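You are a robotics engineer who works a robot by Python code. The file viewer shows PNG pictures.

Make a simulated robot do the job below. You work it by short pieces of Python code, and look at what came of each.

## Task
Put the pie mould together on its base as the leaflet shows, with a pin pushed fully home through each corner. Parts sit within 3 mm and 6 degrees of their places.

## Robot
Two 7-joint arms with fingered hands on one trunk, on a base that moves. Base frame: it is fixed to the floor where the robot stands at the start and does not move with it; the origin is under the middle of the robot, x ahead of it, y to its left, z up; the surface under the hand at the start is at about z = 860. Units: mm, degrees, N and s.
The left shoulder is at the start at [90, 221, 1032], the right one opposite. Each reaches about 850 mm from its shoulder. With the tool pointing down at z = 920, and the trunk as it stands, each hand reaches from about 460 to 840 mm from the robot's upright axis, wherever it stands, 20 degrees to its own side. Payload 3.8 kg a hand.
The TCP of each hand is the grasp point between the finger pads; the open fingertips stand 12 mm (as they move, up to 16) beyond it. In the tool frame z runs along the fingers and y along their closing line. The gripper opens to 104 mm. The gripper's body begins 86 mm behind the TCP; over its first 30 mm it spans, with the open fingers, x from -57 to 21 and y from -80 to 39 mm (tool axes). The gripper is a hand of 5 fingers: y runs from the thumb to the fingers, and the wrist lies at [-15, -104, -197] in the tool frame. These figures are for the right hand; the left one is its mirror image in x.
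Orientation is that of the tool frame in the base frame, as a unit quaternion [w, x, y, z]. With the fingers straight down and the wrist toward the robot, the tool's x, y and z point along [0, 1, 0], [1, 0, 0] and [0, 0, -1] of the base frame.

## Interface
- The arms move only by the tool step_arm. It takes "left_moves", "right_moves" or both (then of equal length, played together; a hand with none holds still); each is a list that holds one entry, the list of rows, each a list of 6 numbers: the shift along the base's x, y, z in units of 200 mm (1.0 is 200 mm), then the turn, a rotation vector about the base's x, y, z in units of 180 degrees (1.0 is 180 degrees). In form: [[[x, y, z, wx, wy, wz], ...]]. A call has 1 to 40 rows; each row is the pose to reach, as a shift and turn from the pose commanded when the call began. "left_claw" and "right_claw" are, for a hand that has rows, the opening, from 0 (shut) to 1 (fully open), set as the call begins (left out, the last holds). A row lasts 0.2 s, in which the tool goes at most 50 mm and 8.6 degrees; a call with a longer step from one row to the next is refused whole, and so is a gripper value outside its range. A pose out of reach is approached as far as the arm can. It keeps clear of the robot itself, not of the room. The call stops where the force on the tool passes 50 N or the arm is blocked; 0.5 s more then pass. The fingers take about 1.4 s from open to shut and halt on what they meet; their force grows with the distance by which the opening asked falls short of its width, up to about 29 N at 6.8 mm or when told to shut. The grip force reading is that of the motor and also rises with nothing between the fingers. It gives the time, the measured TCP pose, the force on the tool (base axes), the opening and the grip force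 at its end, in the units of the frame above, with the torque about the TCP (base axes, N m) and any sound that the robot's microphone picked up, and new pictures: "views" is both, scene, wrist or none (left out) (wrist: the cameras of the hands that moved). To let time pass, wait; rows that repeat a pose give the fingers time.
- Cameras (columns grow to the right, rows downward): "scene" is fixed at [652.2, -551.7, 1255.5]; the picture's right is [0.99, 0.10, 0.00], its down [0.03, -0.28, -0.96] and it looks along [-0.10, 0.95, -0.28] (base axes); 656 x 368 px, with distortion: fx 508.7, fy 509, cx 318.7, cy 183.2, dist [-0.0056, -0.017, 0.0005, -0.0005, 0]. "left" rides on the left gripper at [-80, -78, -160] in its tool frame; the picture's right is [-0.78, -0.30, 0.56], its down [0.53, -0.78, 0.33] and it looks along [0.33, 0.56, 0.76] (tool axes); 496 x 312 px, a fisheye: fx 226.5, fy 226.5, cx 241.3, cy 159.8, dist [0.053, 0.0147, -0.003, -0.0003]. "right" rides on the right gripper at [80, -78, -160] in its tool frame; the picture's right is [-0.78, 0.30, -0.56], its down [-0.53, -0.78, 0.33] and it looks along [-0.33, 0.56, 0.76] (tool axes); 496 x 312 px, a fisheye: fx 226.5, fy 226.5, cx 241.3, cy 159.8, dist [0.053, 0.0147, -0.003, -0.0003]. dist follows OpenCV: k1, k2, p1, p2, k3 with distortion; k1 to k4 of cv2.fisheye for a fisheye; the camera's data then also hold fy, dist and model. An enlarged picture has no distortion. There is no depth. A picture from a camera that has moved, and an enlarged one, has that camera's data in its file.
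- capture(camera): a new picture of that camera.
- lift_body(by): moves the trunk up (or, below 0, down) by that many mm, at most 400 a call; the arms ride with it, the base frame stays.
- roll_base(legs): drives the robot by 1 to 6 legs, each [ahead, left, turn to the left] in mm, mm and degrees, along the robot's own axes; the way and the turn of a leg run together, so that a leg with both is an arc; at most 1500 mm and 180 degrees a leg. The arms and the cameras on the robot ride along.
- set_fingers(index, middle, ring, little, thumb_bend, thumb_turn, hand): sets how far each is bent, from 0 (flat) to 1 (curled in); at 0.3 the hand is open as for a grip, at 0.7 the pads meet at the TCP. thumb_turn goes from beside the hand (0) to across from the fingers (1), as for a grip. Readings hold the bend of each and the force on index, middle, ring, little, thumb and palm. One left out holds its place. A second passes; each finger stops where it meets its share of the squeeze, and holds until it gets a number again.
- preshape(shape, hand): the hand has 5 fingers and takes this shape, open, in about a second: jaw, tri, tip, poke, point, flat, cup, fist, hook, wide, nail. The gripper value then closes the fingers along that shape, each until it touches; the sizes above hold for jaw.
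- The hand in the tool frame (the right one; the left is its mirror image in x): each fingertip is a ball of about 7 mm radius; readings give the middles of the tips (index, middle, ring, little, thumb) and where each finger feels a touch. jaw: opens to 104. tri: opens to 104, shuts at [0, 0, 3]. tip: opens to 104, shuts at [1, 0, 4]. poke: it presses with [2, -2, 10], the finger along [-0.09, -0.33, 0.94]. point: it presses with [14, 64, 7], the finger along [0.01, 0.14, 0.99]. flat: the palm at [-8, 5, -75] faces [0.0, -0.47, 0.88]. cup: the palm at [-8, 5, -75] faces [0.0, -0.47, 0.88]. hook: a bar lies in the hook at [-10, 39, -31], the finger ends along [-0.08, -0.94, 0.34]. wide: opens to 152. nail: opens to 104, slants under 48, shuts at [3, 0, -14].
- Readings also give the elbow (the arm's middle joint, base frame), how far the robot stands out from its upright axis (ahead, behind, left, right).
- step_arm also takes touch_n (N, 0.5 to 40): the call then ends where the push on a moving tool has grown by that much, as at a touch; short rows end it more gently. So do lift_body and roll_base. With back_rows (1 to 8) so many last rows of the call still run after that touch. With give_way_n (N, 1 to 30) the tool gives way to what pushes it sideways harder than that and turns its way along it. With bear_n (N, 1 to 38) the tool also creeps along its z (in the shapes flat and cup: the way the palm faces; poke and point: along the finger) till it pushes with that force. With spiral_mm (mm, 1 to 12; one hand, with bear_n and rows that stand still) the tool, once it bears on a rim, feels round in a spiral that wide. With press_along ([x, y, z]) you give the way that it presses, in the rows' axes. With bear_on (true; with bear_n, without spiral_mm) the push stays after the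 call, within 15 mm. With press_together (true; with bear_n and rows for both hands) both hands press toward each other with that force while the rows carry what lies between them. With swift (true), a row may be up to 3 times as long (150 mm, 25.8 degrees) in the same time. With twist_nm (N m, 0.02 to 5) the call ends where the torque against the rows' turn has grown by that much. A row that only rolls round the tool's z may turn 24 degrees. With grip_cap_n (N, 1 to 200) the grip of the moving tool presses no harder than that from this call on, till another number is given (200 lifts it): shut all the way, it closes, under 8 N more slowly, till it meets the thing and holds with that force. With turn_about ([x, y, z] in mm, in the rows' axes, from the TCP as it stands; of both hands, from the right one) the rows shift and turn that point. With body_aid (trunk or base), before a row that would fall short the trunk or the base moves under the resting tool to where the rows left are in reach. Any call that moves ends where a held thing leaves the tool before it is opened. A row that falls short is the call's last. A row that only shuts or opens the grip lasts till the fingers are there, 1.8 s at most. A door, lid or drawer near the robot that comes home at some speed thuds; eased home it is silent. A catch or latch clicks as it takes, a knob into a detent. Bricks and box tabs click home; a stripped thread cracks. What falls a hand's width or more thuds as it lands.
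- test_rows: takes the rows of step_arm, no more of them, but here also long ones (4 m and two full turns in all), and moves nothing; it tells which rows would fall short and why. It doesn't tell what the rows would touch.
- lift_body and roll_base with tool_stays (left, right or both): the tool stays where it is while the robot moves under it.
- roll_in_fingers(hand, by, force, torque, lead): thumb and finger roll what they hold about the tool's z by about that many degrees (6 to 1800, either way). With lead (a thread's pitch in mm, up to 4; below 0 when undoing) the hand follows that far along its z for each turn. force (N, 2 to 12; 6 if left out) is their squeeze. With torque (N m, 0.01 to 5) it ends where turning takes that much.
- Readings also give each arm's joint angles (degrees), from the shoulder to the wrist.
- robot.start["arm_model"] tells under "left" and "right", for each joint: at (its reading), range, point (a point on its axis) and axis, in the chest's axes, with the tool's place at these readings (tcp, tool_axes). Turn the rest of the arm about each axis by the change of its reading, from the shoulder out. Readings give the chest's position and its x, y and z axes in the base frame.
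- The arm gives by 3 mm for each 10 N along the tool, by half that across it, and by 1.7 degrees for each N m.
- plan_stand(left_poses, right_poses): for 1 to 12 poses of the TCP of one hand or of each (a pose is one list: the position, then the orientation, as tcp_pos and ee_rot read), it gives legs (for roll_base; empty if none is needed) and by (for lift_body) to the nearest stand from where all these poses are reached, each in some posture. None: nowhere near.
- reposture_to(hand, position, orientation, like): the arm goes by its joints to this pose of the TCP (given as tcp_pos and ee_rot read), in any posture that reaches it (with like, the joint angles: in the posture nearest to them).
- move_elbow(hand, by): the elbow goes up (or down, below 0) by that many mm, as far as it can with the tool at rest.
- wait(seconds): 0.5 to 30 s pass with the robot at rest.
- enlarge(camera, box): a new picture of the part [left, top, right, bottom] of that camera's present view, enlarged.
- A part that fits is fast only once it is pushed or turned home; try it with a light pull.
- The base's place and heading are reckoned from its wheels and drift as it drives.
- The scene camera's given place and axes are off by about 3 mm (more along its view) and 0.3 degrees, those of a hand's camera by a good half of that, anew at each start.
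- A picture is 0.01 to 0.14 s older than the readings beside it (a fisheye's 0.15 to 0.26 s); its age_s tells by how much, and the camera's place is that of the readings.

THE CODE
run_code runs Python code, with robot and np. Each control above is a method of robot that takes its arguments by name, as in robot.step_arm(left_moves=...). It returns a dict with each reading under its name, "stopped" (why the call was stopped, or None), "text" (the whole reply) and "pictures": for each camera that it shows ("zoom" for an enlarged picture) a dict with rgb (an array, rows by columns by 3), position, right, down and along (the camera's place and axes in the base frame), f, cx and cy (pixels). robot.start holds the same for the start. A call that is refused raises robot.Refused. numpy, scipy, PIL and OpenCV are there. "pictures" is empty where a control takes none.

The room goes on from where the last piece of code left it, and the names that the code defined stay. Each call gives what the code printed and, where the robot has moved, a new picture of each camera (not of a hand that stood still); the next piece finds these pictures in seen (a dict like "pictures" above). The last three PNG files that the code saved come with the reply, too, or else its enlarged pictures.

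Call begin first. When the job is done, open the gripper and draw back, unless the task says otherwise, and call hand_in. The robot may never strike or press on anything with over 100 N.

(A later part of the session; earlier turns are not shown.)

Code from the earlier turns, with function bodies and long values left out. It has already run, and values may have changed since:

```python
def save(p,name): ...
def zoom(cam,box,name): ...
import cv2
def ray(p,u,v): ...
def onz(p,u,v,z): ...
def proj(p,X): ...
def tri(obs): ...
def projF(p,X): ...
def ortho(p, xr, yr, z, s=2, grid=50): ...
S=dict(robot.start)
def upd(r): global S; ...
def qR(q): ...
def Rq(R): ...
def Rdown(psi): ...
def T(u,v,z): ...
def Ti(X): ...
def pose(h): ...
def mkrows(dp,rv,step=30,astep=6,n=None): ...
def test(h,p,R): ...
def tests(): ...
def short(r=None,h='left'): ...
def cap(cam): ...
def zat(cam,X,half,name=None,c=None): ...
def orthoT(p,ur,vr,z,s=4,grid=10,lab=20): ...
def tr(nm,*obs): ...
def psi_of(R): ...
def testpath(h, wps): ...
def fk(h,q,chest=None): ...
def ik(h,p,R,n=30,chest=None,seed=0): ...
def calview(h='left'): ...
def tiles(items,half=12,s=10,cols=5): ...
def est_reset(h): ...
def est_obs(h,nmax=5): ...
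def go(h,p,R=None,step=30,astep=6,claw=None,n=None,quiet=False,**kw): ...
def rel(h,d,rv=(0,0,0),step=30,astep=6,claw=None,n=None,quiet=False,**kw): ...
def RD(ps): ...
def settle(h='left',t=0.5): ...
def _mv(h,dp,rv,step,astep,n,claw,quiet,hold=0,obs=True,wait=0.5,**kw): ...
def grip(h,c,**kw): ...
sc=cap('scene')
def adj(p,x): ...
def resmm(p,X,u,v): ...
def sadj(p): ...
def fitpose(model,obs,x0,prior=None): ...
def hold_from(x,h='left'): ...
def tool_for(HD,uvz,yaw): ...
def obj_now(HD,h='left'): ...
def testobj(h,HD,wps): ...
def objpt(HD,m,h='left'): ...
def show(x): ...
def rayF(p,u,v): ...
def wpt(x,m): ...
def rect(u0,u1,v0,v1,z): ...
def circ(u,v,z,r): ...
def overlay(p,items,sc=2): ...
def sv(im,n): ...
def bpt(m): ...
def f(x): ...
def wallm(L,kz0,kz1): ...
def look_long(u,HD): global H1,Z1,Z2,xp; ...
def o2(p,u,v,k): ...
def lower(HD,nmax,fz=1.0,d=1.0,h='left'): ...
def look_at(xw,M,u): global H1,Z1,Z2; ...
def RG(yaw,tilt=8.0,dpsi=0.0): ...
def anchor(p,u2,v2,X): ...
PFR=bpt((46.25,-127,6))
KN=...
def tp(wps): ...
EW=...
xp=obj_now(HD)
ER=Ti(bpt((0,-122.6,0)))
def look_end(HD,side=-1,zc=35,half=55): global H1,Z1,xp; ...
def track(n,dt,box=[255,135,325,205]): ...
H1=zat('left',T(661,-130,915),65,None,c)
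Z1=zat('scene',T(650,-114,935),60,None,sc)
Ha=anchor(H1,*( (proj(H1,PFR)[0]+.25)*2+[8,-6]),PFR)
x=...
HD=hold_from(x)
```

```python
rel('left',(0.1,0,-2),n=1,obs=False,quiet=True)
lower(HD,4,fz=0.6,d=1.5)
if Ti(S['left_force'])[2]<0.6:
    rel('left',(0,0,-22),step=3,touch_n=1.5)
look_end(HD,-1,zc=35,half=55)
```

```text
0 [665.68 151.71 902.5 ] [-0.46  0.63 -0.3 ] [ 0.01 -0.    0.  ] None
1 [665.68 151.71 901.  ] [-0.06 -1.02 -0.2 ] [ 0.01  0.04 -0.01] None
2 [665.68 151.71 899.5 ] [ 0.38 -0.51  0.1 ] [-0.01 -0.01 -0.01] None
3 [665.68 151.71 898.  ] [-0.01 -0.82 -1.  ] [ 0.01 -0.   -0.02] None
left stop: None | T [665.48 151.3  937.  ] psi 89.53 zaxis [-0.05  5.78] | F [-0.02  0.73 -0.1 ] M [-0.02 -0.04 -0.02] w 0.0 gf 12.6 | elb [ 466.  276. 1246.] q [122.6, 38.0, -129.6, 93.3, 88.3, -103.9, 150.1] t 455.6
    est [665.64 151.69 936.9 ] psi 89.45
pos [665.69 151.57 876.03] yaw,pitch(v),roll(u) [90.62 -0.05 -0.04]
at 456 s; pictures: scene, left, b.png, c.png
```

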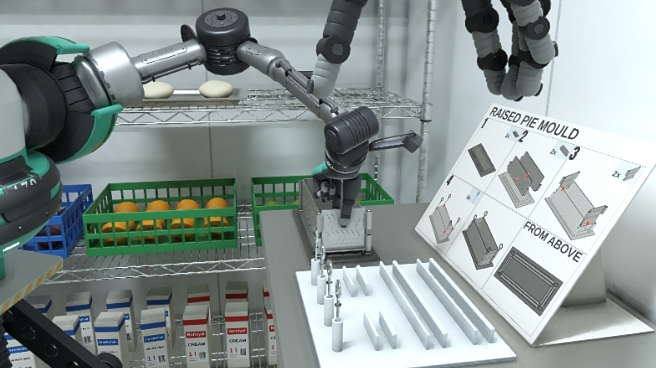

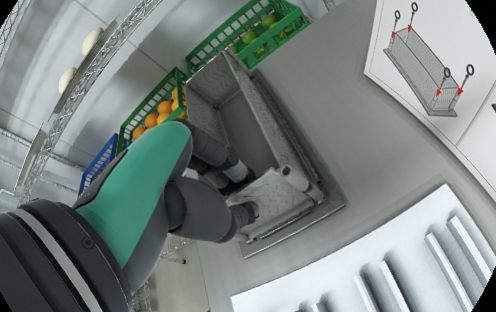

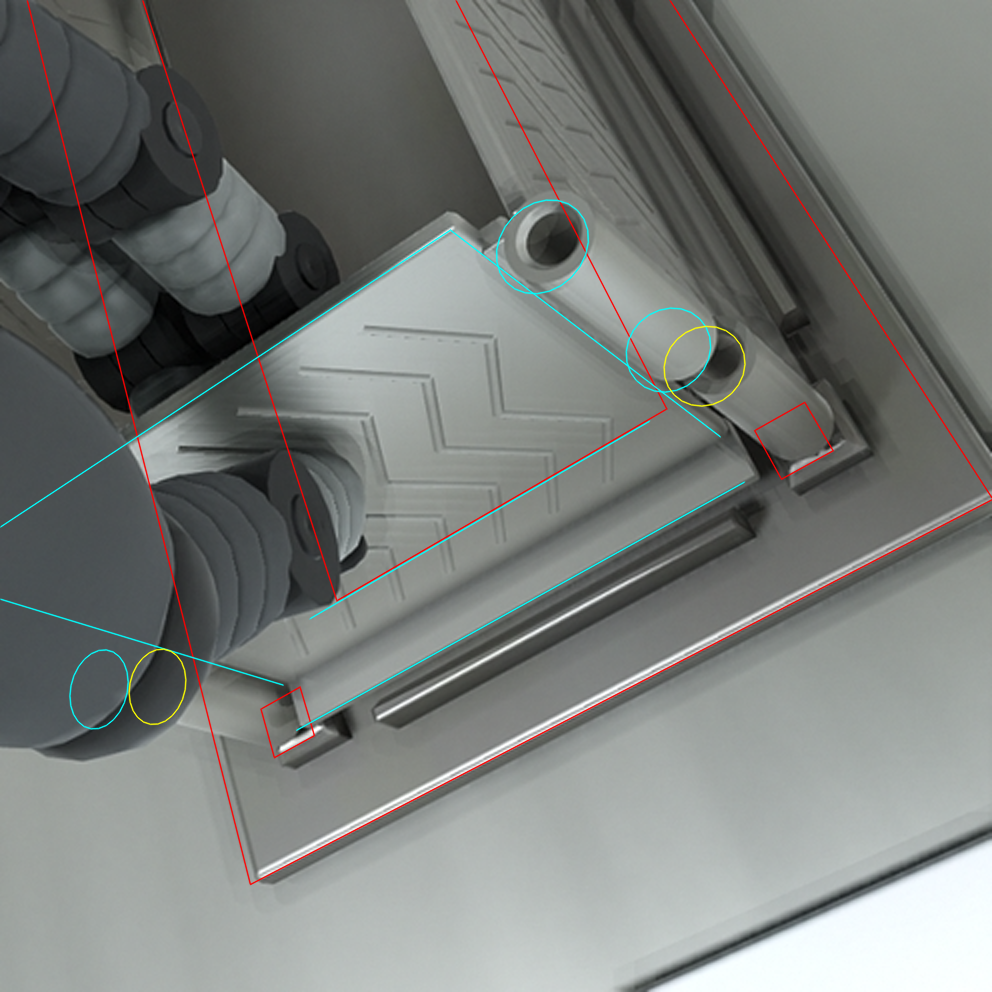

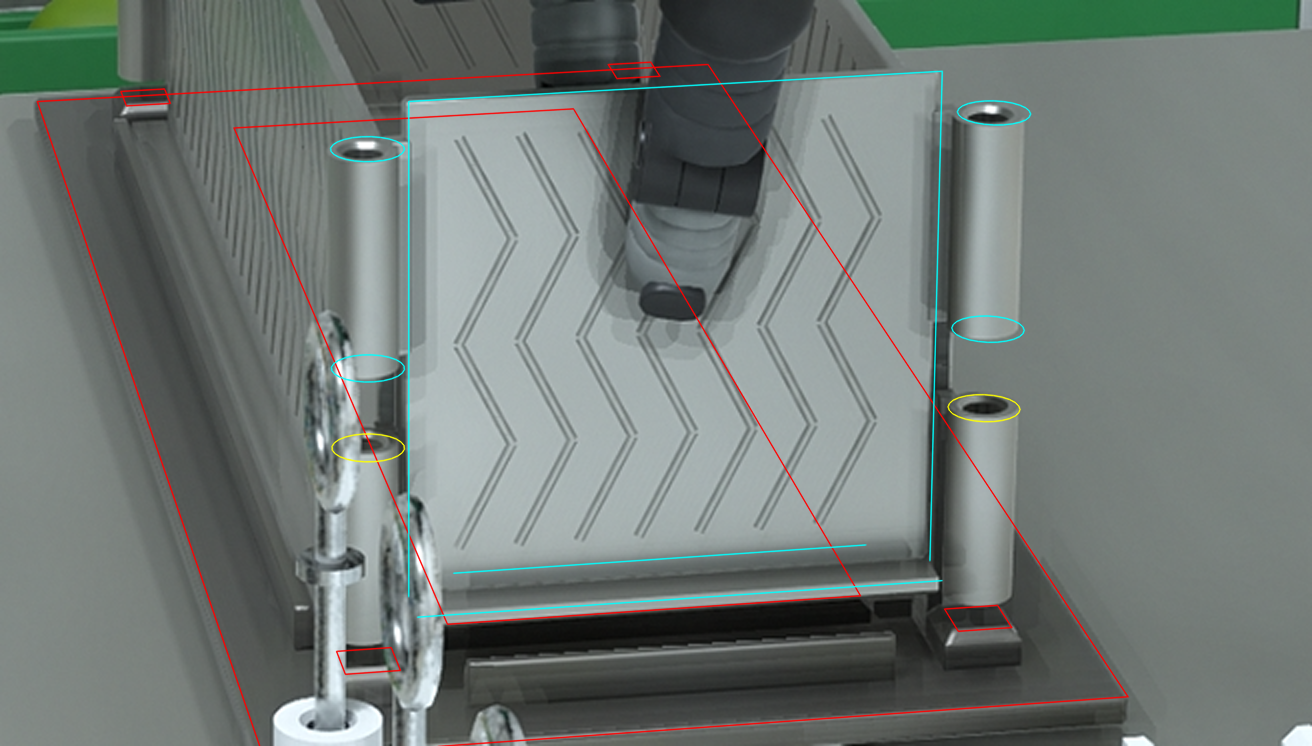

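```python
rel('left',(0.7,2.1,-3),n=3,obs=False,quiet=True)
lower(HD,12,fz=2.0)
look_end(HD,-1,zc=35,half=55)
```

```text
0 [666.39 153.67 872.03] [ 0.78  0.62 -0.2 ] [ 0.03 -0.02  0.02] None
1 [666.39 153.67 871.03] [ 0.48 -0.13 -1.1 ] [0.   0.   0.04] None
2 [666.39 153.67 870.03] [-0.77  0.2  -0.3 ] [-0.03  0.02 -0.01] None
3 [666.39 153.67 869.03] [-0.22  0.37  0.3 ] [-0.01 -0.01  0.  ] None
4 [666.39 153.67 868.03] [-0.08 -0.29 -0.7 ] [0.02 0.01 0.02] None
5 [666.39 153.67 867.03] [-0.12  0.34 -0.6 ] [ 0.01 -0.    0.02] None
6 [666.39 153.67 866.03] [ 0.56 -0.25 -0.6 ] [-0.01 -0.02 -0.04] None
7 [666.39 153.67 865.03] [-0.29  0.49 -0.4 ] [ 0.04 -0.04  0.01] None
8 [666.39 153.67 864.03] [ 0.24 -0.68 -1.2 ] [ 0.01  0.05 -0.02] None
9 [666.39 153.67 863.03] [-0.62  0.78  0.4 ] [-0.02  0.03  0.01] None
10 [666.39 153.67 862.03] [-0.96  0.66  2.2 ] [ 0.02 -0.01  0.  ] None
pos [666.39 153.67 862.03] yaw,pitch(v),roll(u) [90.62 -0.05 -0.04]
at 468 s; pictures: scene, left, b.png, c.png
```

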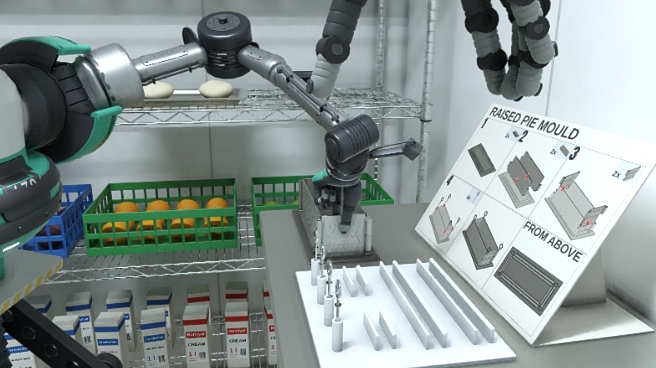

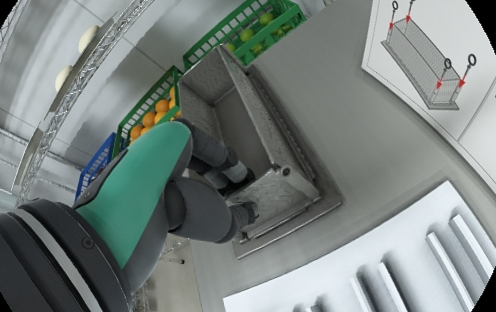

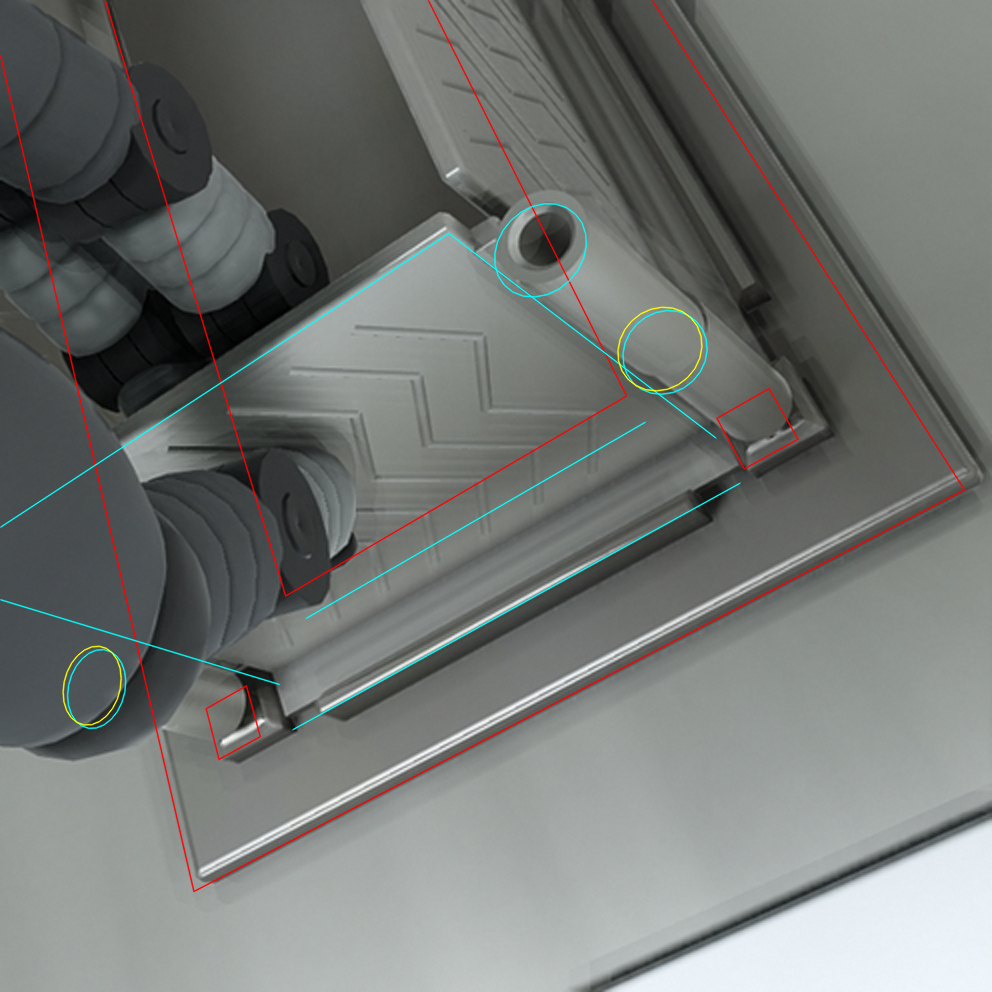

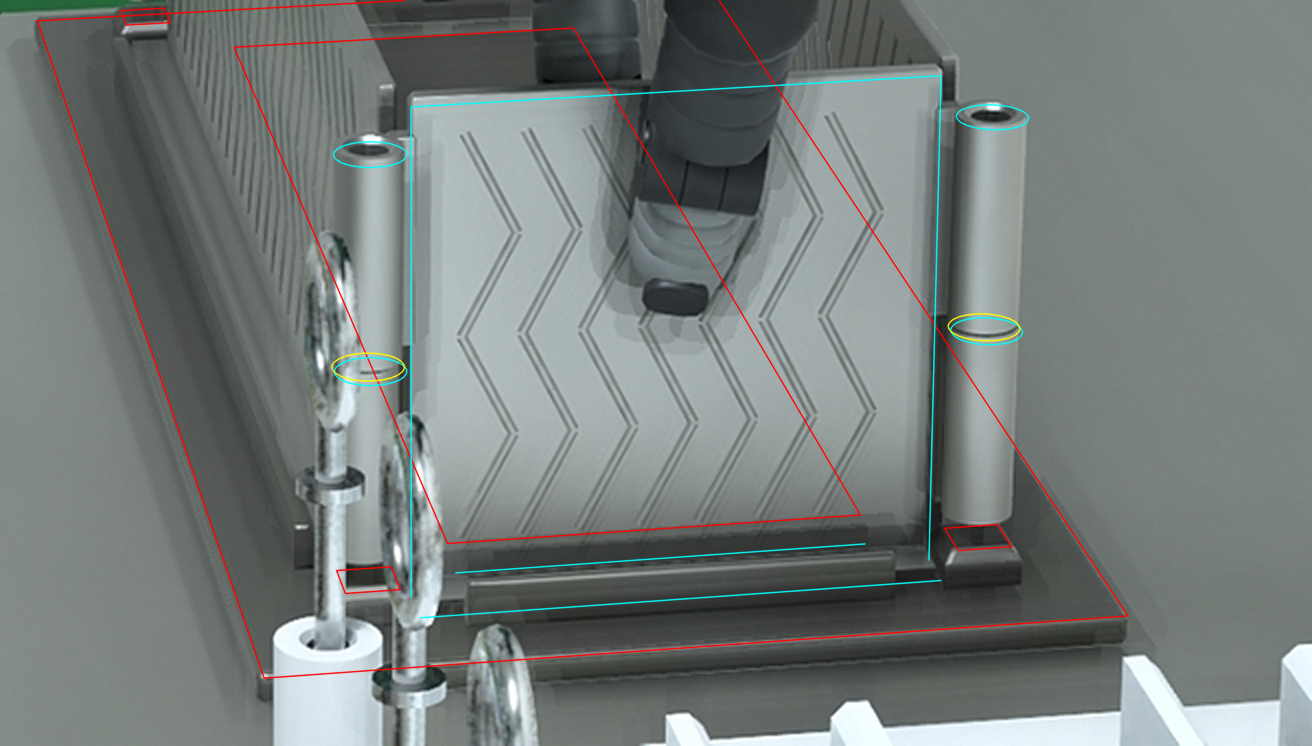

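```python
rel('left',(0,0,0.6),n=1,obs=False,quiet=True)
grip('left',0.08)
grip('left',0.22)
rel('left',(0,0,45),step=6)
go('left',T(666,152,1020),step=15)
go('left',T(698,230,1020),RD(0),step=15)
UP={k:v+[0,0,35.2] for k,v in KN.items()}
DV={}
for k in ('NR','FR'):
    go('left',T(UP[k][0]+78,UP[k][1]+80,1010),RD(0),step=15)
    DV[k]=zat('left',T(*UP[k]),30)
sv(tiles([(k,DV[k],UP[k]) for k in DV],half=10,s=20,cols=2),'a.png')
```

```text
left stop: None | T [666.49 152.79 923.8 ] psi 89.53 zaxis [-0.05  5.78] | F [-0.7   0.49  0.2 ] M [ 0.01 -0.02  0.01] w 7.8 gf 0.0 | elb [ 468.  275. 1240.] q [121.1, 37.9, -129.8, 93.0, 87.5, -102.9, 150.6] t 471.0
    est [666.34 153.79 923.5 ] psi 89.45
    tips [[-9.3, 10.8, 4.3], [8.8, 12.5, 4.3], [24.7, -6.9, -54.8], [36.1, -7.9, -62.3], [0.4, -12.0, 3.0]] ff [0.1, 0.0, 0.0, 0.0, 0.1, 0.0]
left stop: None | T [666.49 152.79 923.8 ] psi 89.53 zaxis [-0.05  5.78] | F [-1.05 -0.86  0.  ] M [ 0.   -0.02  0.  ] w 22.4 gf 0.0 | elb [ 468.  275. 1240.] q [121.1, 37.9, -129.8, 93.0, 87.5, -102.9, 150.6] t 472.2
    est [666.34 153.79 923.5 ] psi 89.45
    tips [[-9.9, 19.7, 3.9], [8.8, 18.8, 4.8], [24.7, -6.9, -54.8], [36.1, -7.9, -62.3], [-0.4, -18.9, 3.2]] ff [0.1, 0.0, 0.1, 0.1, 0.0, 0.0]
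left stop: None | T [664.61 154.72 968.3 ] psi 89.53 zaxis [-0.05  5.78] | F [ 0.03  0.1  -0.5 ] M [ 0.01  0.02 -0.01] w 22.4 gf 0.0 | elb [ 460.  283. 1256.] q [125.3, 39.4, -127.6, 93.9, 88.7, -107.6, 148.0] t 474.7
    est [665.99 153.98 968.46] psi 89.46
left stop: None | T [ 666.18  151.22 1020.2 ] psi 89.53 zaxis [-0.05  5.78] | F [ 0.66  0.55 -0.1 ] M [0.   0.01 0.01] w 22.4 gf 0.0 | elb [ 451.  284. 1273.] q [129.5, 39.4, -125.7, 92.7, 90.6, -112.1, 144.6] t 476.4
    est [ 666.04  151.84 1020.04] psi 89.48
left stop: None | T [ 698.26  231.34 1018.7 ] psi -0.12 zaxis [ 0.07 -0.09] | F [ 0.53 -0.76  0.5 ] M [-0.02  0.03  0.01] w 22.4 gf 0.0 | elb [ 330.  439. 1180.] q [133.9, 83.5, -118.9, 111.4, 70.9, -68.1, 45.3] t 480.3
    est [ 698.05  230.27 1019.74] psi -0.02
left stop: None | T [ 697.04  229.38 1011.  ] psi -0.12 zaxis [-0.02 -0.16] | F [0.73 0.02 1.3 ] M [0.   0.   0.01] w 22.4 gf 0.0 | elb [ 330.  438. 1182.] q [132.9, 83.7, -119.2, 111.9, 69.9, -67.1, 46.1] t 481.4
    est [ 697.71  229.33 1010.2 ] psi -0.02
left stop: None | T [ 790.3   230.16 1009.6 ] psi -0.12 zaxis [ 0.07 -0.09] | F [-0.18 -1.09 -0.6 ] M [-0.02 -0.03  0.02] w 22.4 gf 0.1 | elb [ 391.  394. 1213.] q [125.0, 67.1, -118.3, 87.5, 78.3, -57.4, 38.9] t 483.7
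    est [ 790.36  230.26 1009.92] psi -0.02
at 484 s; pictures: scene, left, a.png
```

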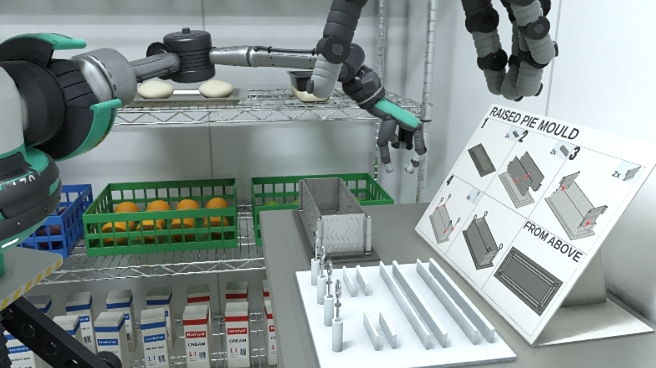

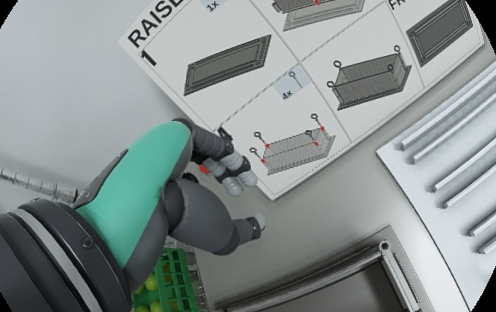

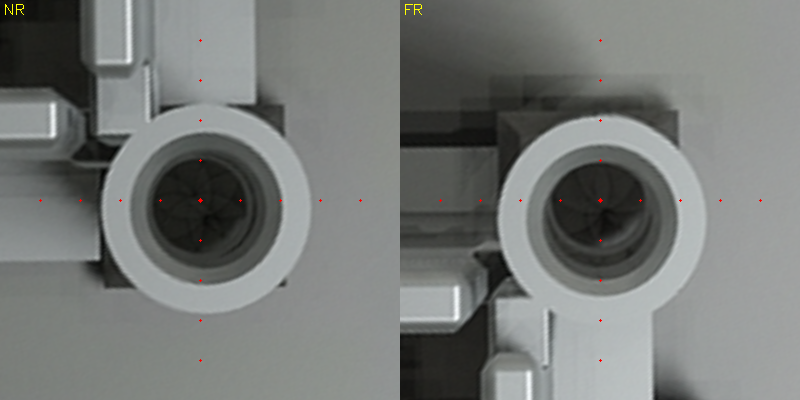

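```python
go('left',T(740,90,1030),RD(0),step=20)
r=upd(robot.preshape(shape='tip',hand='left')); print(S['left_fingertips'],S['left_bend'])
go('left',T(740,90,1030),RD(0),claw=0.25); print(S['left_fingertips'])
go('left',T(665,110,1020),RD(0),step=20)
c=cap('left'); print(Ti(c['position']))
PA=zat('left',T(598,17,940),50,'a.png',c)
PB=zat('scene',T(598,-10,930),50,'b.png',sc)
PC=zat('scene',T(598,-110,925),50,'c.png',sc)
```

```text
left stop: None | T [ 741.09   90.22 1030.8 ] psi 0.04 zaxis [ 0.07 -0.09] | F [-0.03 -0.1   0.  ] M [-0.02  0.01  0.  ] w 22.4 gf 0.1 | elb [ 421.  356. 1240.] q [130.5, 55.9, -118.7, 100.6, 75.1, -66.0, 62.1] t 486.2
    est [ 740.22   90.04 1030.16] psi 0.01
[[-0.8, 59.1, 1.7], [10.5, -3.5, -43.4], [24.7, -6.9, -54.8], [36.1, -7.9, -62.3], [-0.3, -58.5, 1.9]] [0.3, 0.91, 0.95, 0.96, 0.3, 0.98]
left stop: None | T [ 741.73   90.26 1030.1 ] psi 0.04 zaxis [ 0.07 -0.09] | F [ 0.92 -0.03 -0.4 ] M [0.01 0.01 0.03] w 25.9 gf 0.2 | elb [ 425.  358. 1242.] q [130.5, 55.9, -118.7, 100.8, 74.9, -66.0, 62.2] t 489.6
    est [ 740.35   90.05 1030.02] psi 0.01
[[-1.1, 19.4, 4.9], [8.6, -3.9, -46.2], [25.2, -7.3, -54.5], [35.9, -7.8, -60.9], [0.0, -20.6, 3.7]]
left stop: None | T [ 665.98  108.1  1020.8 ] psi 0.04 zaxis [ 0.07 -0.09] | F [ 0.34  0.12 -0.1 ] M [-0.02  0.03  0.  ] w 25.9 gf 0.0 | elb [ 383.  401. 1222.] q [133.4, 68.2, -119.0, 119.4, 69.3, -71.9, 68.3] t 491.3
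    est [ 665.2   109.62 1020.16] psi 0.01
[ 588.98   28.85 1179.9 ]
at 491 s; pictures: scene, left, a.png, b.png, c.png
```

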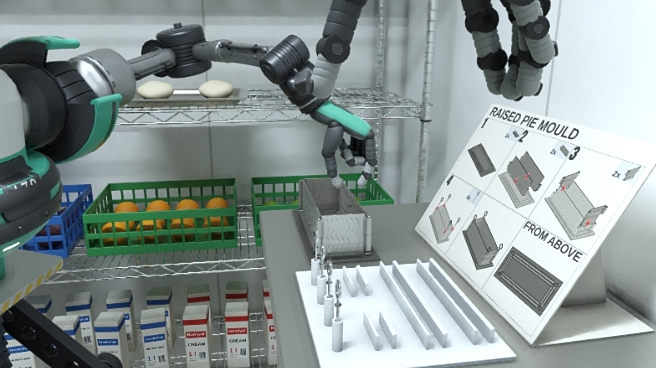

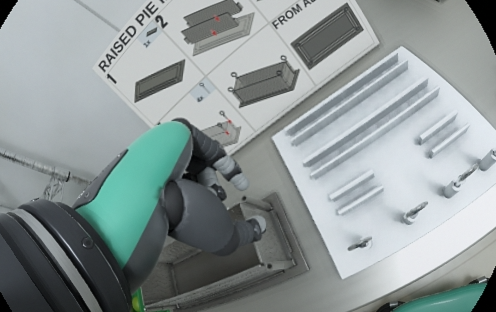

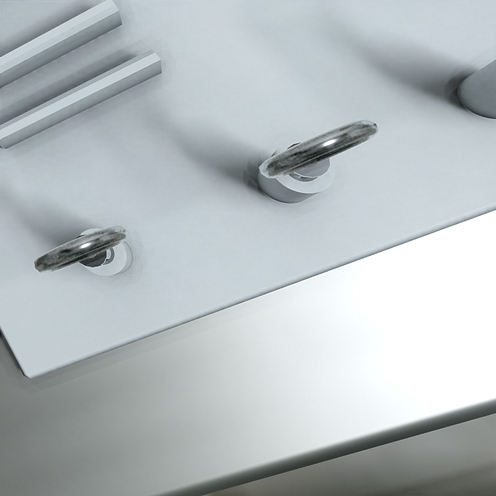

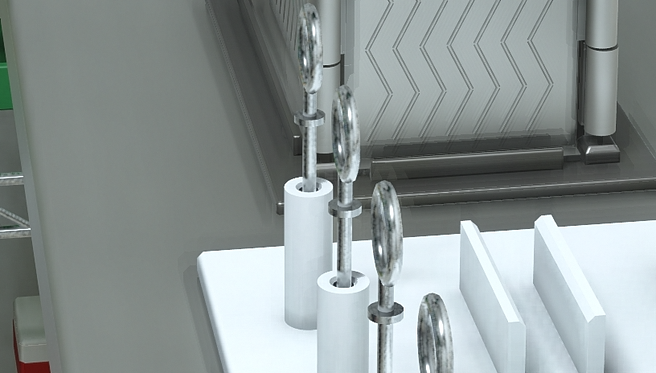

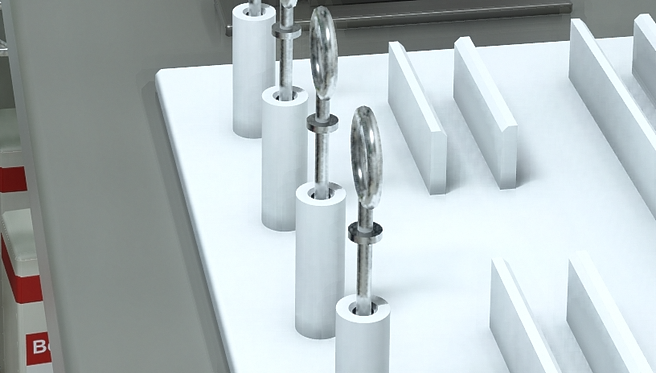

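```python
go('left',T(610,40,1030),RD(0),step=20)
c=cap('left'); print(Ti(c['position']))
PD=zat('left',T(598,17,935),50,'a.png',c); PE=zat('left',T(598,-103,935),55,'b.png',c)
tr('p1 ring',(PA,80,249),(sadj(PB),309,49)); tr('p2 ring',(PA,320,149),(sadj(PB),346,133))
```

```text
left stop: None | T [ 610.35   40.78 1030.3 ] psi 0.04 zaxis [ 0.07 -0.09] | F [-0.09  0.44  0.3 ] M [-0.   -0.01 -0.02] w 25.9 gf 0.1 | elb [ 405.  366. 1252.] q [134.9, 58.7, -116.9, 126.9, 71.5, -77.4, 83.4] t 493.3
    est [ 610.07   40.16 1030.06] psi 0.01
[ 532.47  -39.89 1190.6 ]
p1 ring [599.68  47.52 951.37] [0.41, 0.41]
p2 ring [600.34 -13.22 951.95] [0.19, 0.19]
at 493 s; pictures: scene, left, a.png, b.png
```

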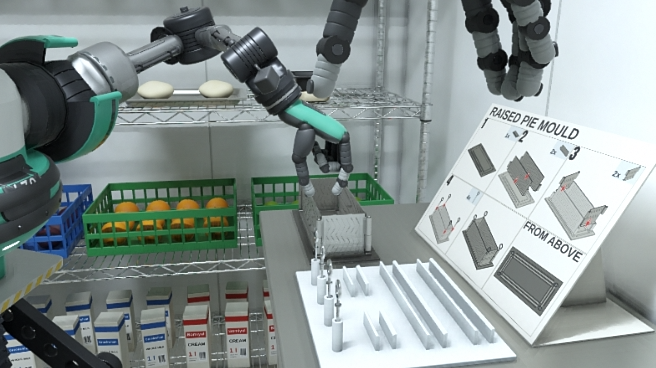

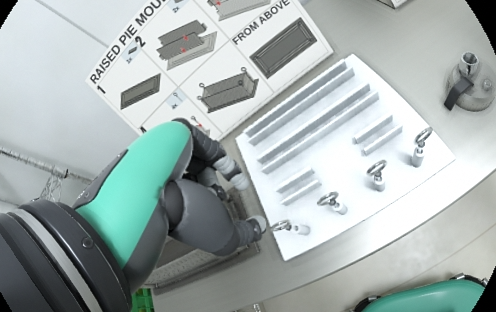

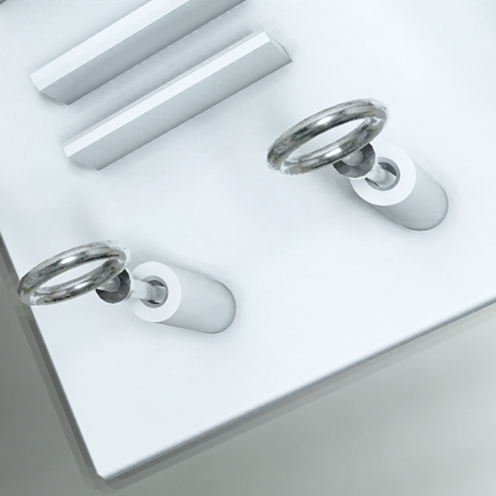

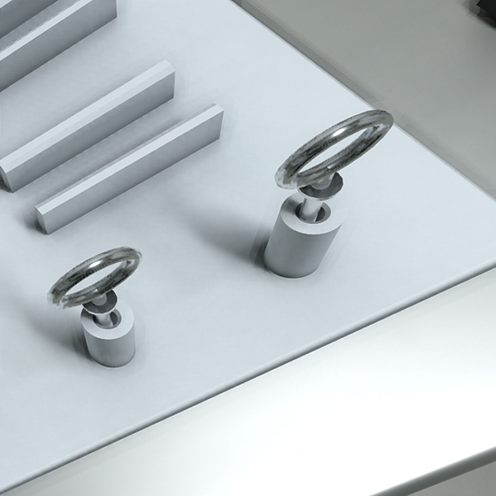

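```python
RING={}
RING[1]=tr('p1 ring',(PD,75,273),(sadj(PB),309,49)); RING[2]=tr('p2 ring',(PD,327,137),(sadj(PB),346,133))
RING[3]=tr('p3 ring',(PE,96,277),(sadj(PC),323,52)); RING[4]=tr('p4 ring',(PE,335,149),(sadj(PC),367,157))
tr('c1',(PD,113,285),(sadj(PB),310,116)); tr('c2',(PD,353,159),(sadj(PB),345,206)); tr('c3',(PE,99,300),(sadj(PC),322,120)); tr('c4',(PE,321,184),(sadj(PC),365,230))
tr('h1',(PD,156,292),(sadj(PB),308,185)); tr('h2',(PD,383,175),(sadj(PB),343,282)); tr('h3',(PE,107,320),(sadj(PC),321,193)); tr('h4',(PE,311,213),(sadj(PC),363,306))
def sideview(p,u,vr,zr,s=10):
    vs=np.arange(vr[1],vr[0],-1/s);zs=np.arange(zr[1],zr[0],-1/s); Z,V=np.meshgrid(zs,vs,indexing='ij')
    uv=projF(p,T(np.full(Z.size,u),V.ravel(),Z.ravel()).T).astype('float32')
    im=cv2.remap(p['rgb'].astype('uint8'),uv[:,0].reshape(Z.shape),uv[:,1].reshape(Z.shape),cv2.INTER_CUBIC)
    for z in range(int(np.ceil(zr[0]/5)*5),int(zr[1]),5):
        r=int((zr[1]-z)*s); cv2.line(im,(0,r),(8,r),(255,0,0),1); cv2.putText(im,str(z),(10,r+4),0,0.35,(255,0,0),1)
    return im
sv(np.hstack([sideview(PD,RING[2][0],(RING[2][1]-20,RING[2][1]+20),(915,975)),sideview(PE,RING[3][0],(RING[3][1]-20,RING[3][1]+20),(915,975))]),'a.png')
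```

```text
p1 ring [599.34  47.09 951.59] [0.14, 0.14]
p2 ring [600.21 -13.05 951.88] [0.03, 0.03]
p3 ring [600.51 -73.94 952.24] [0.18, 0.18]
p4 ring [ 601.24 -134.22  951.98] [0.19, 0.19]
c1 [599.24  47.31 930.75] [0.23, 0.23]
c2 [599.82 -12.97 930.72] [0.13, 0.13]
c3 [600.27 -73.57 931.33] [0.05, 0.05]
c4 [ 600.84 -134.03  931.2 ] [0.06, 0.06]
h1 [598.34  44.86 910.39] [0.13, 0.13]
h2 [599.15 -14.58 909.28] [0.01, 0.01]
h3 [599.69 -74.57 909.24] [0.19, 0.19]
h4 [ 600.46 -134.61  909.67] [0.1, 0.1]
at 493 s; pictures: a.png
```

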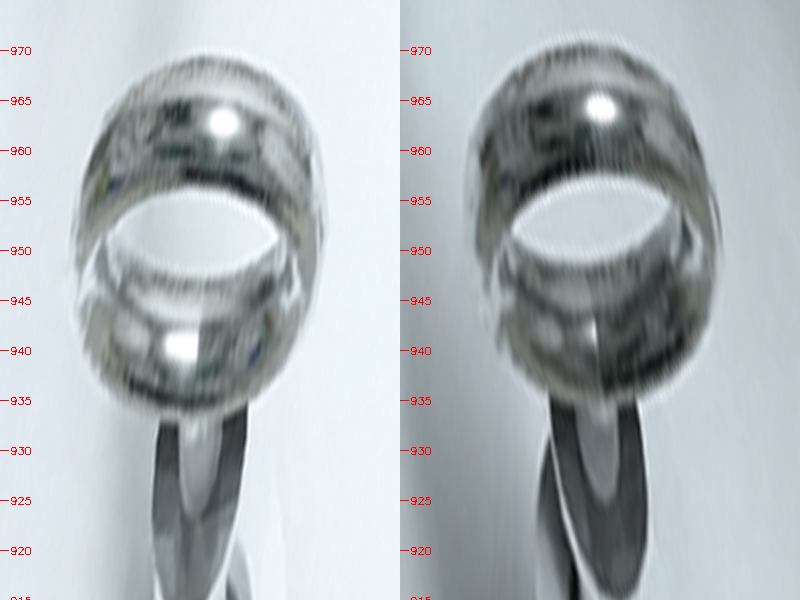

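```python
go('left',T(600.3,47.3,1000),RD(0.3),step=10)
go('left',T(600.3,47.3,975),RD(0.3),step=8,touch_n=2)
go('left',T(600.3,47.3,956),RD(0.3),step=6,touch_n=2)
print(S['left_fingertips'])
def lookpin(X,hs=40,hl=40):
    global H1,Z1
    Z1=zat('scene',T(*X),hs,None,sc); H1=zat('left',T(*X),hl)
    sv(overlay(sadj(Z1),[]),'a.png'); sv(overlay(H1,[]),'b.png')
lookpin((600,47,945))
```

```text
left stop: None | T [600.55  46.83 998.7 ] psi 0.04 zaxis [ 0.07 -0.09] | F [ 0.53 -0.34 -0.1 ] M [-0.02  0.01  0.04] w 25.9 gf 0.1 | elb [ 401.  378. 1240.] q [132.0, 61.1, -118.9, 130.6, 66.2, -76.3, 86.3] t 495.0
    est [600.35  47.21 999.74] psi 0.25
left stop: None | T [601.28  47.26 975.4 ] psi 0.04 zaxis [ 0.07 -0.09] | F [0.37 0.63 0.2 ] M [-0.01  0.    0.02] w 25.9 gf 0.0 | elb [ 408.  373. 1233.] q [130.8, 60.6, -122.1, 131.1, 62.5, -74.0, 88.8] t 496.9
    est [600.5   47.29 975.08] psi 0.25
left stop: None | T [599.68  47.05 955.4 ] psi 0.45 zaxis [ 0.16 -0.02] | F [ 0.82 -0.01  1.  ] M [ 0.   -0.02 -0.03] w 25.9 gf 0.1 | elb [ 410.  372. 1229.] q [128.4, 60.2, -123.1, 131.2, 59.3, -73.2, 91.1] t 498.6
    est [600.18  47.25 955.88] psi 0.33
[[-1.1, 19.4, 4.9], [8.6, -3.9, -46.2], [25.2, -7.3, -54.5], [35.9, -7.8, -60.9], [0.0, -20.6, 3.7]]
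at 499 s; pictures: scene, left, a.png, b.png
```

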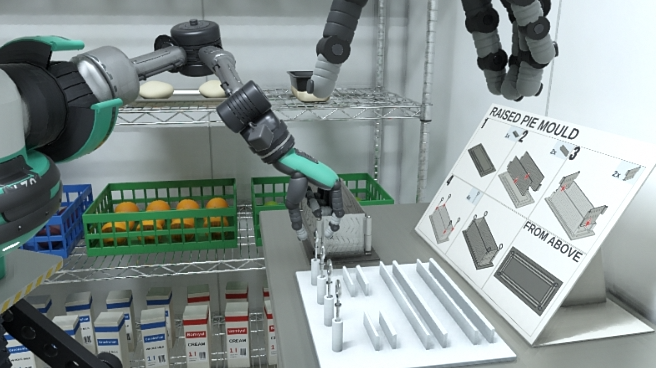

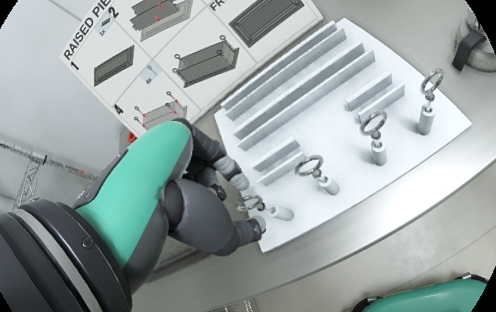

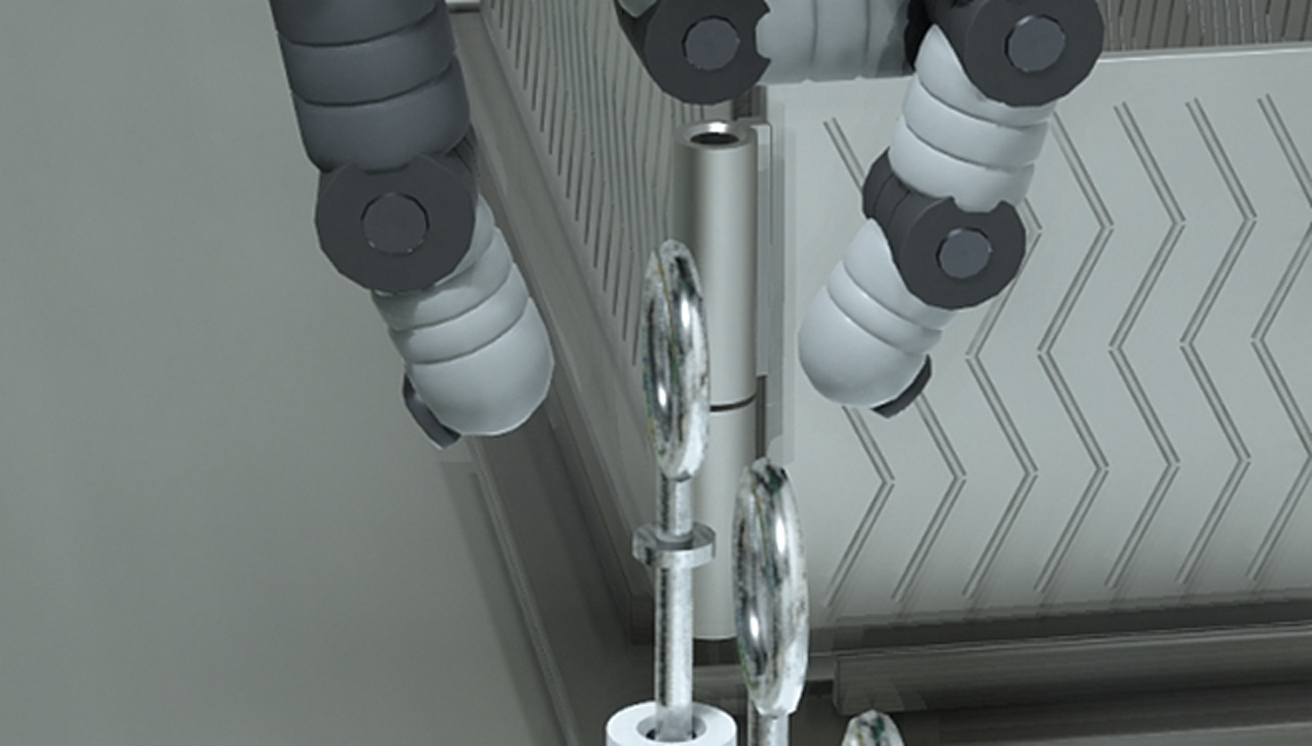

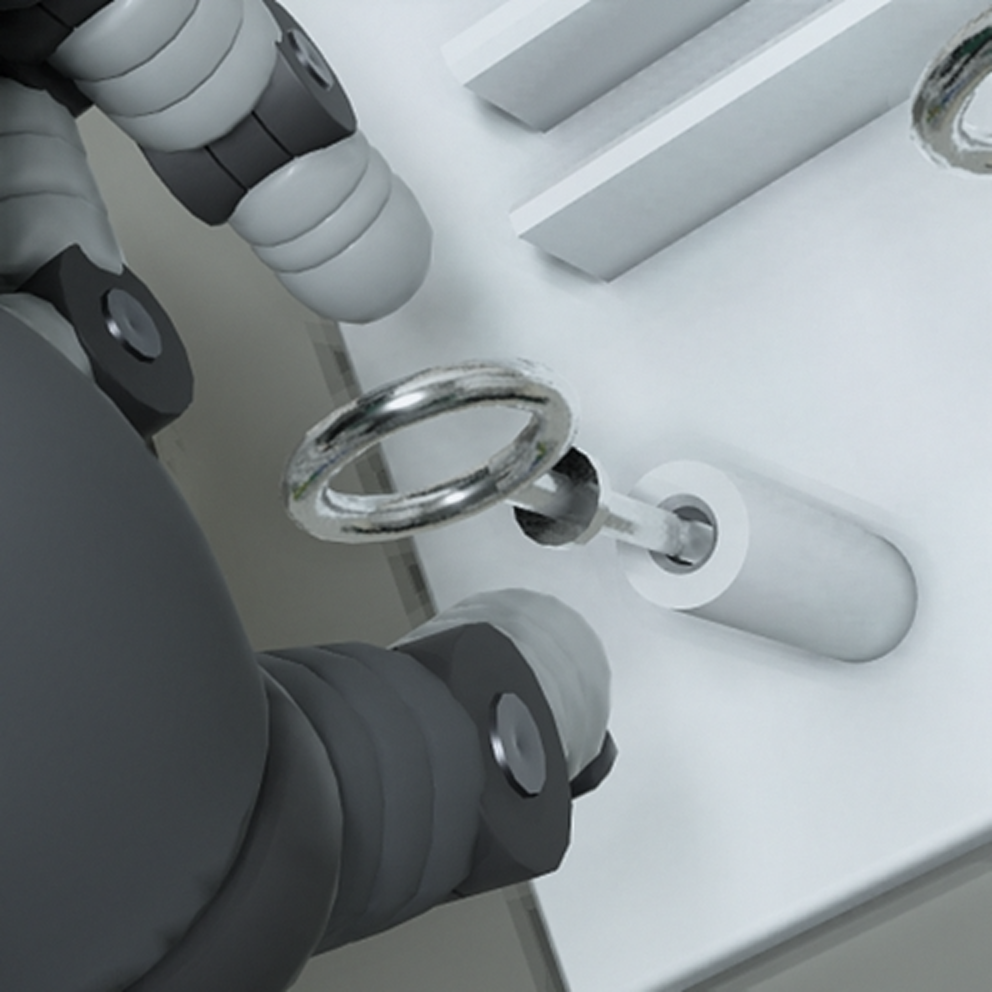

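```python
grip('left',0.1,grip_cap_n=6)
grip('left',0.0,grip_cap_n=6)
settle(t=1.0); print(S['left_fingertips'],S['left_finger forces'],S['left_gripper_width'])
lookpin((600,47,945))
```

```text
left stop: None | T [599.68  47.05 955.4 ] psi 0.45 zaxis [ 0.16 -0.02] | F [0.93 0.79 0.1 ] M [ 0.02 -0.01  0.  ] w 10.0 gf 0.0 | elb [ 410.  372. 1229.] q [128.4, 60.2, -123.1, 131.2, 59.3, -73.2, 91.1] t 500.3
    est [600.18  47.25 955.88] psi 0.33
    tips [[-0.9, 12.3, 3.9], [8.4, -3.9, -46.6], [26.0, -7.4, -54.6], [37.2, -7.7, -62.7], [0.6, -12.9, 3.5]] ff [0.1, 0.1, 0.1, 0.1, 0.0, 0.1]
left stop: None | T [599.68  47.05 955.4 ] psi 0.45 zaxis [ 0.16 -0.02] | F [-0.19  0.05 -1.2 ] M [ 0.   -0.02  0.01] w 0.0 gf 5.4 | elb [ 410.  372. 1229.] q [128.4, 60.2, -123.1, 131.2, 59.3, -73.2, 91.1] t 501.8
    est [600.18  47.25 955.88] psi 0.33
    tips [[-1.7, 3.2, 3.5], [7.9, -4.0, -54.9], [24.7, -7.9, -62.6], [36.4, -8.1, -66.6], [0.1, -5.8, 3.0]] ff [0.0, 0.0, 0.1, 0.1, 0.1, 0.0]
[[-1.7, 3.2, 3.5], [8.3, -1.5, -59.5], [25.7, -3.7, -65.8], [37.2, -5.9, -71.0], [0.1, -5.8, 3.0]] [0.0, 0.0, 0.0, 0.0, 0.0, 0.1] 0.0
at 503 s; pictures: scene, left, a.png, b.png
```

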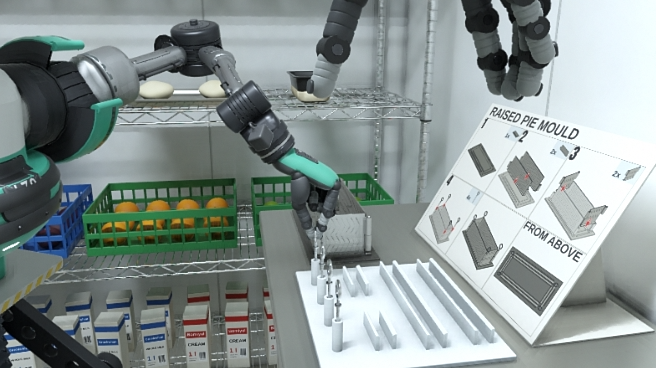

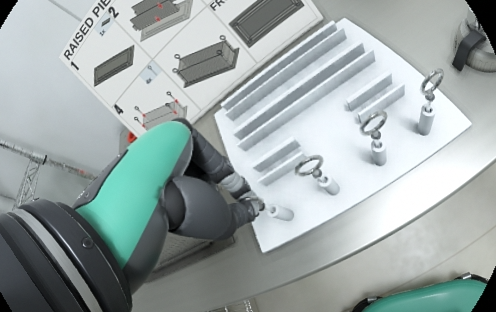

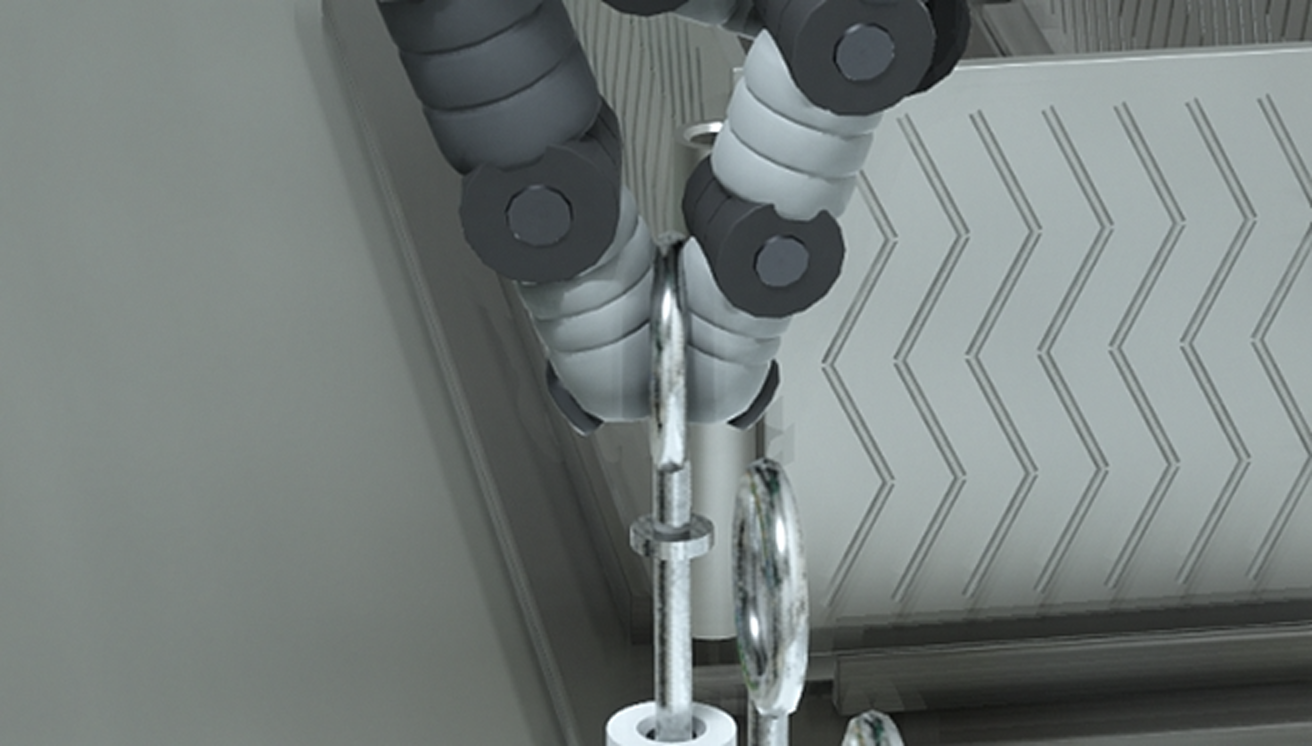

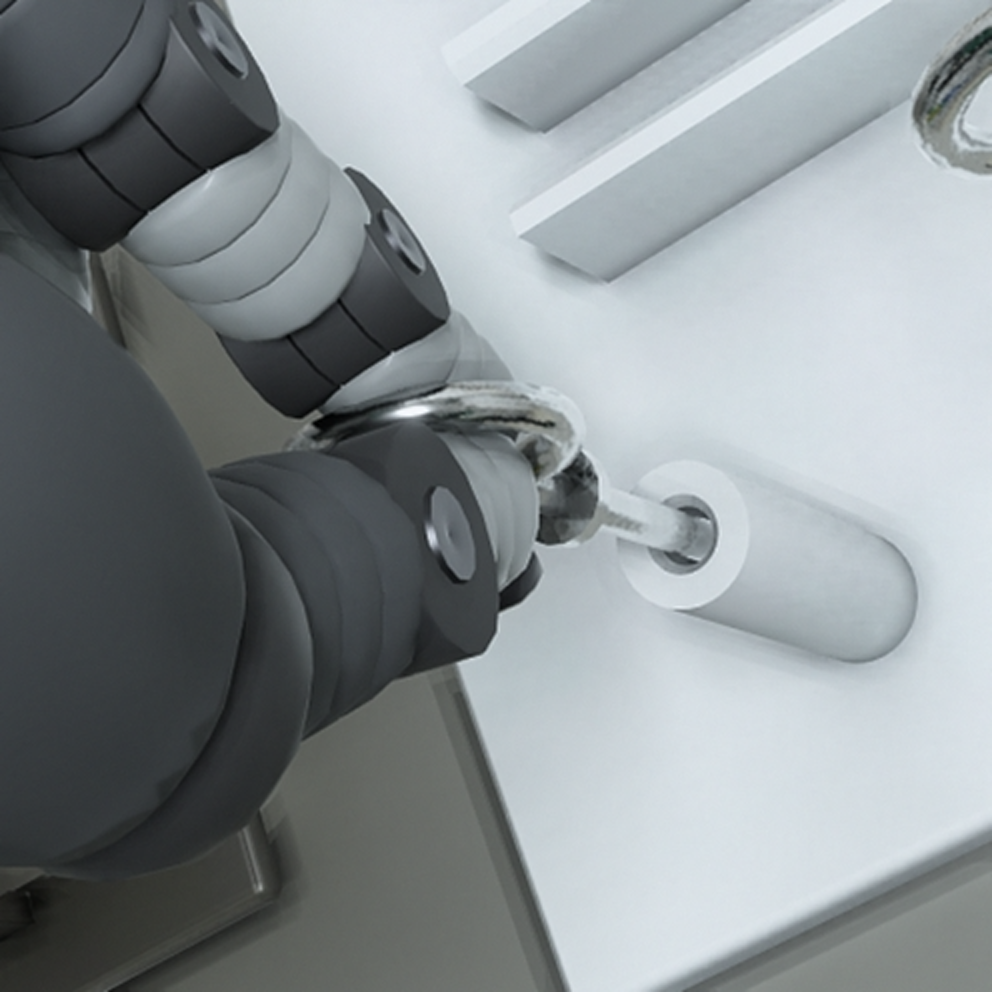

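```python
rel('left',(0,0,25),step=4)
Za=zat('scene',T(600,47,950),50,None,sc)
rel('left',(0,0,30),step=4)
settle(t=1.5)
Zb=zat('scene',T(600,47,965),60,None,sc); H1=zat('left',T(600,47,970),45)
sv(overlay(Za,[],1),'a.png');sv(overlay(Zb,[]),'b.png');sv(overlay(H1,[]),'c.png'); print(S['left_fingertips'],S['left_finger forces'])
```

```text
left stop: None | T [600.01  45.93 982.9 ] psi 0.45 zaxis [ 0.16 -0.02] | F [-0.25 -0.97  0.  ] M [ 0.04 -0.   -0.03] w 0.0 gf 5.9 | elb [ 408.  375. 1235.] q [130.5, 60.7, -120.5, 131.0, 63.4, -75.3, 88.5] t 504.9
    est [600.14  46.99 981.28] psi 0.36
left stop: None | T [ 600.48   46.53 1011.4 ] psi 0.45 zaxis [ 0.16 -0.02] | F [-0.17  0.56 -0.3 ] M [-0.03  0.05  0.05] w 0.0 gf 5.8 | elb [ 403.  375. 1244.] q [133.5, 60.9, -118.5, 130.3, 68.0, -77.2, 85.8] t 507.4
    est [ 600.21   46.9  1011.31] psi 0.37
[[-1.7, 3.2, 3.5], [8.3, -1.5, -59.5], [25.7, -3.7, -65.8], [37.2, -5.9, -71.0], [0.1, -5.8, 3.0]] [0.0, 0.1, 0.1, 0.0, 0.0, 0.1]
at 509 s; pictures: scene, left, a.png, b.png, c.png
```

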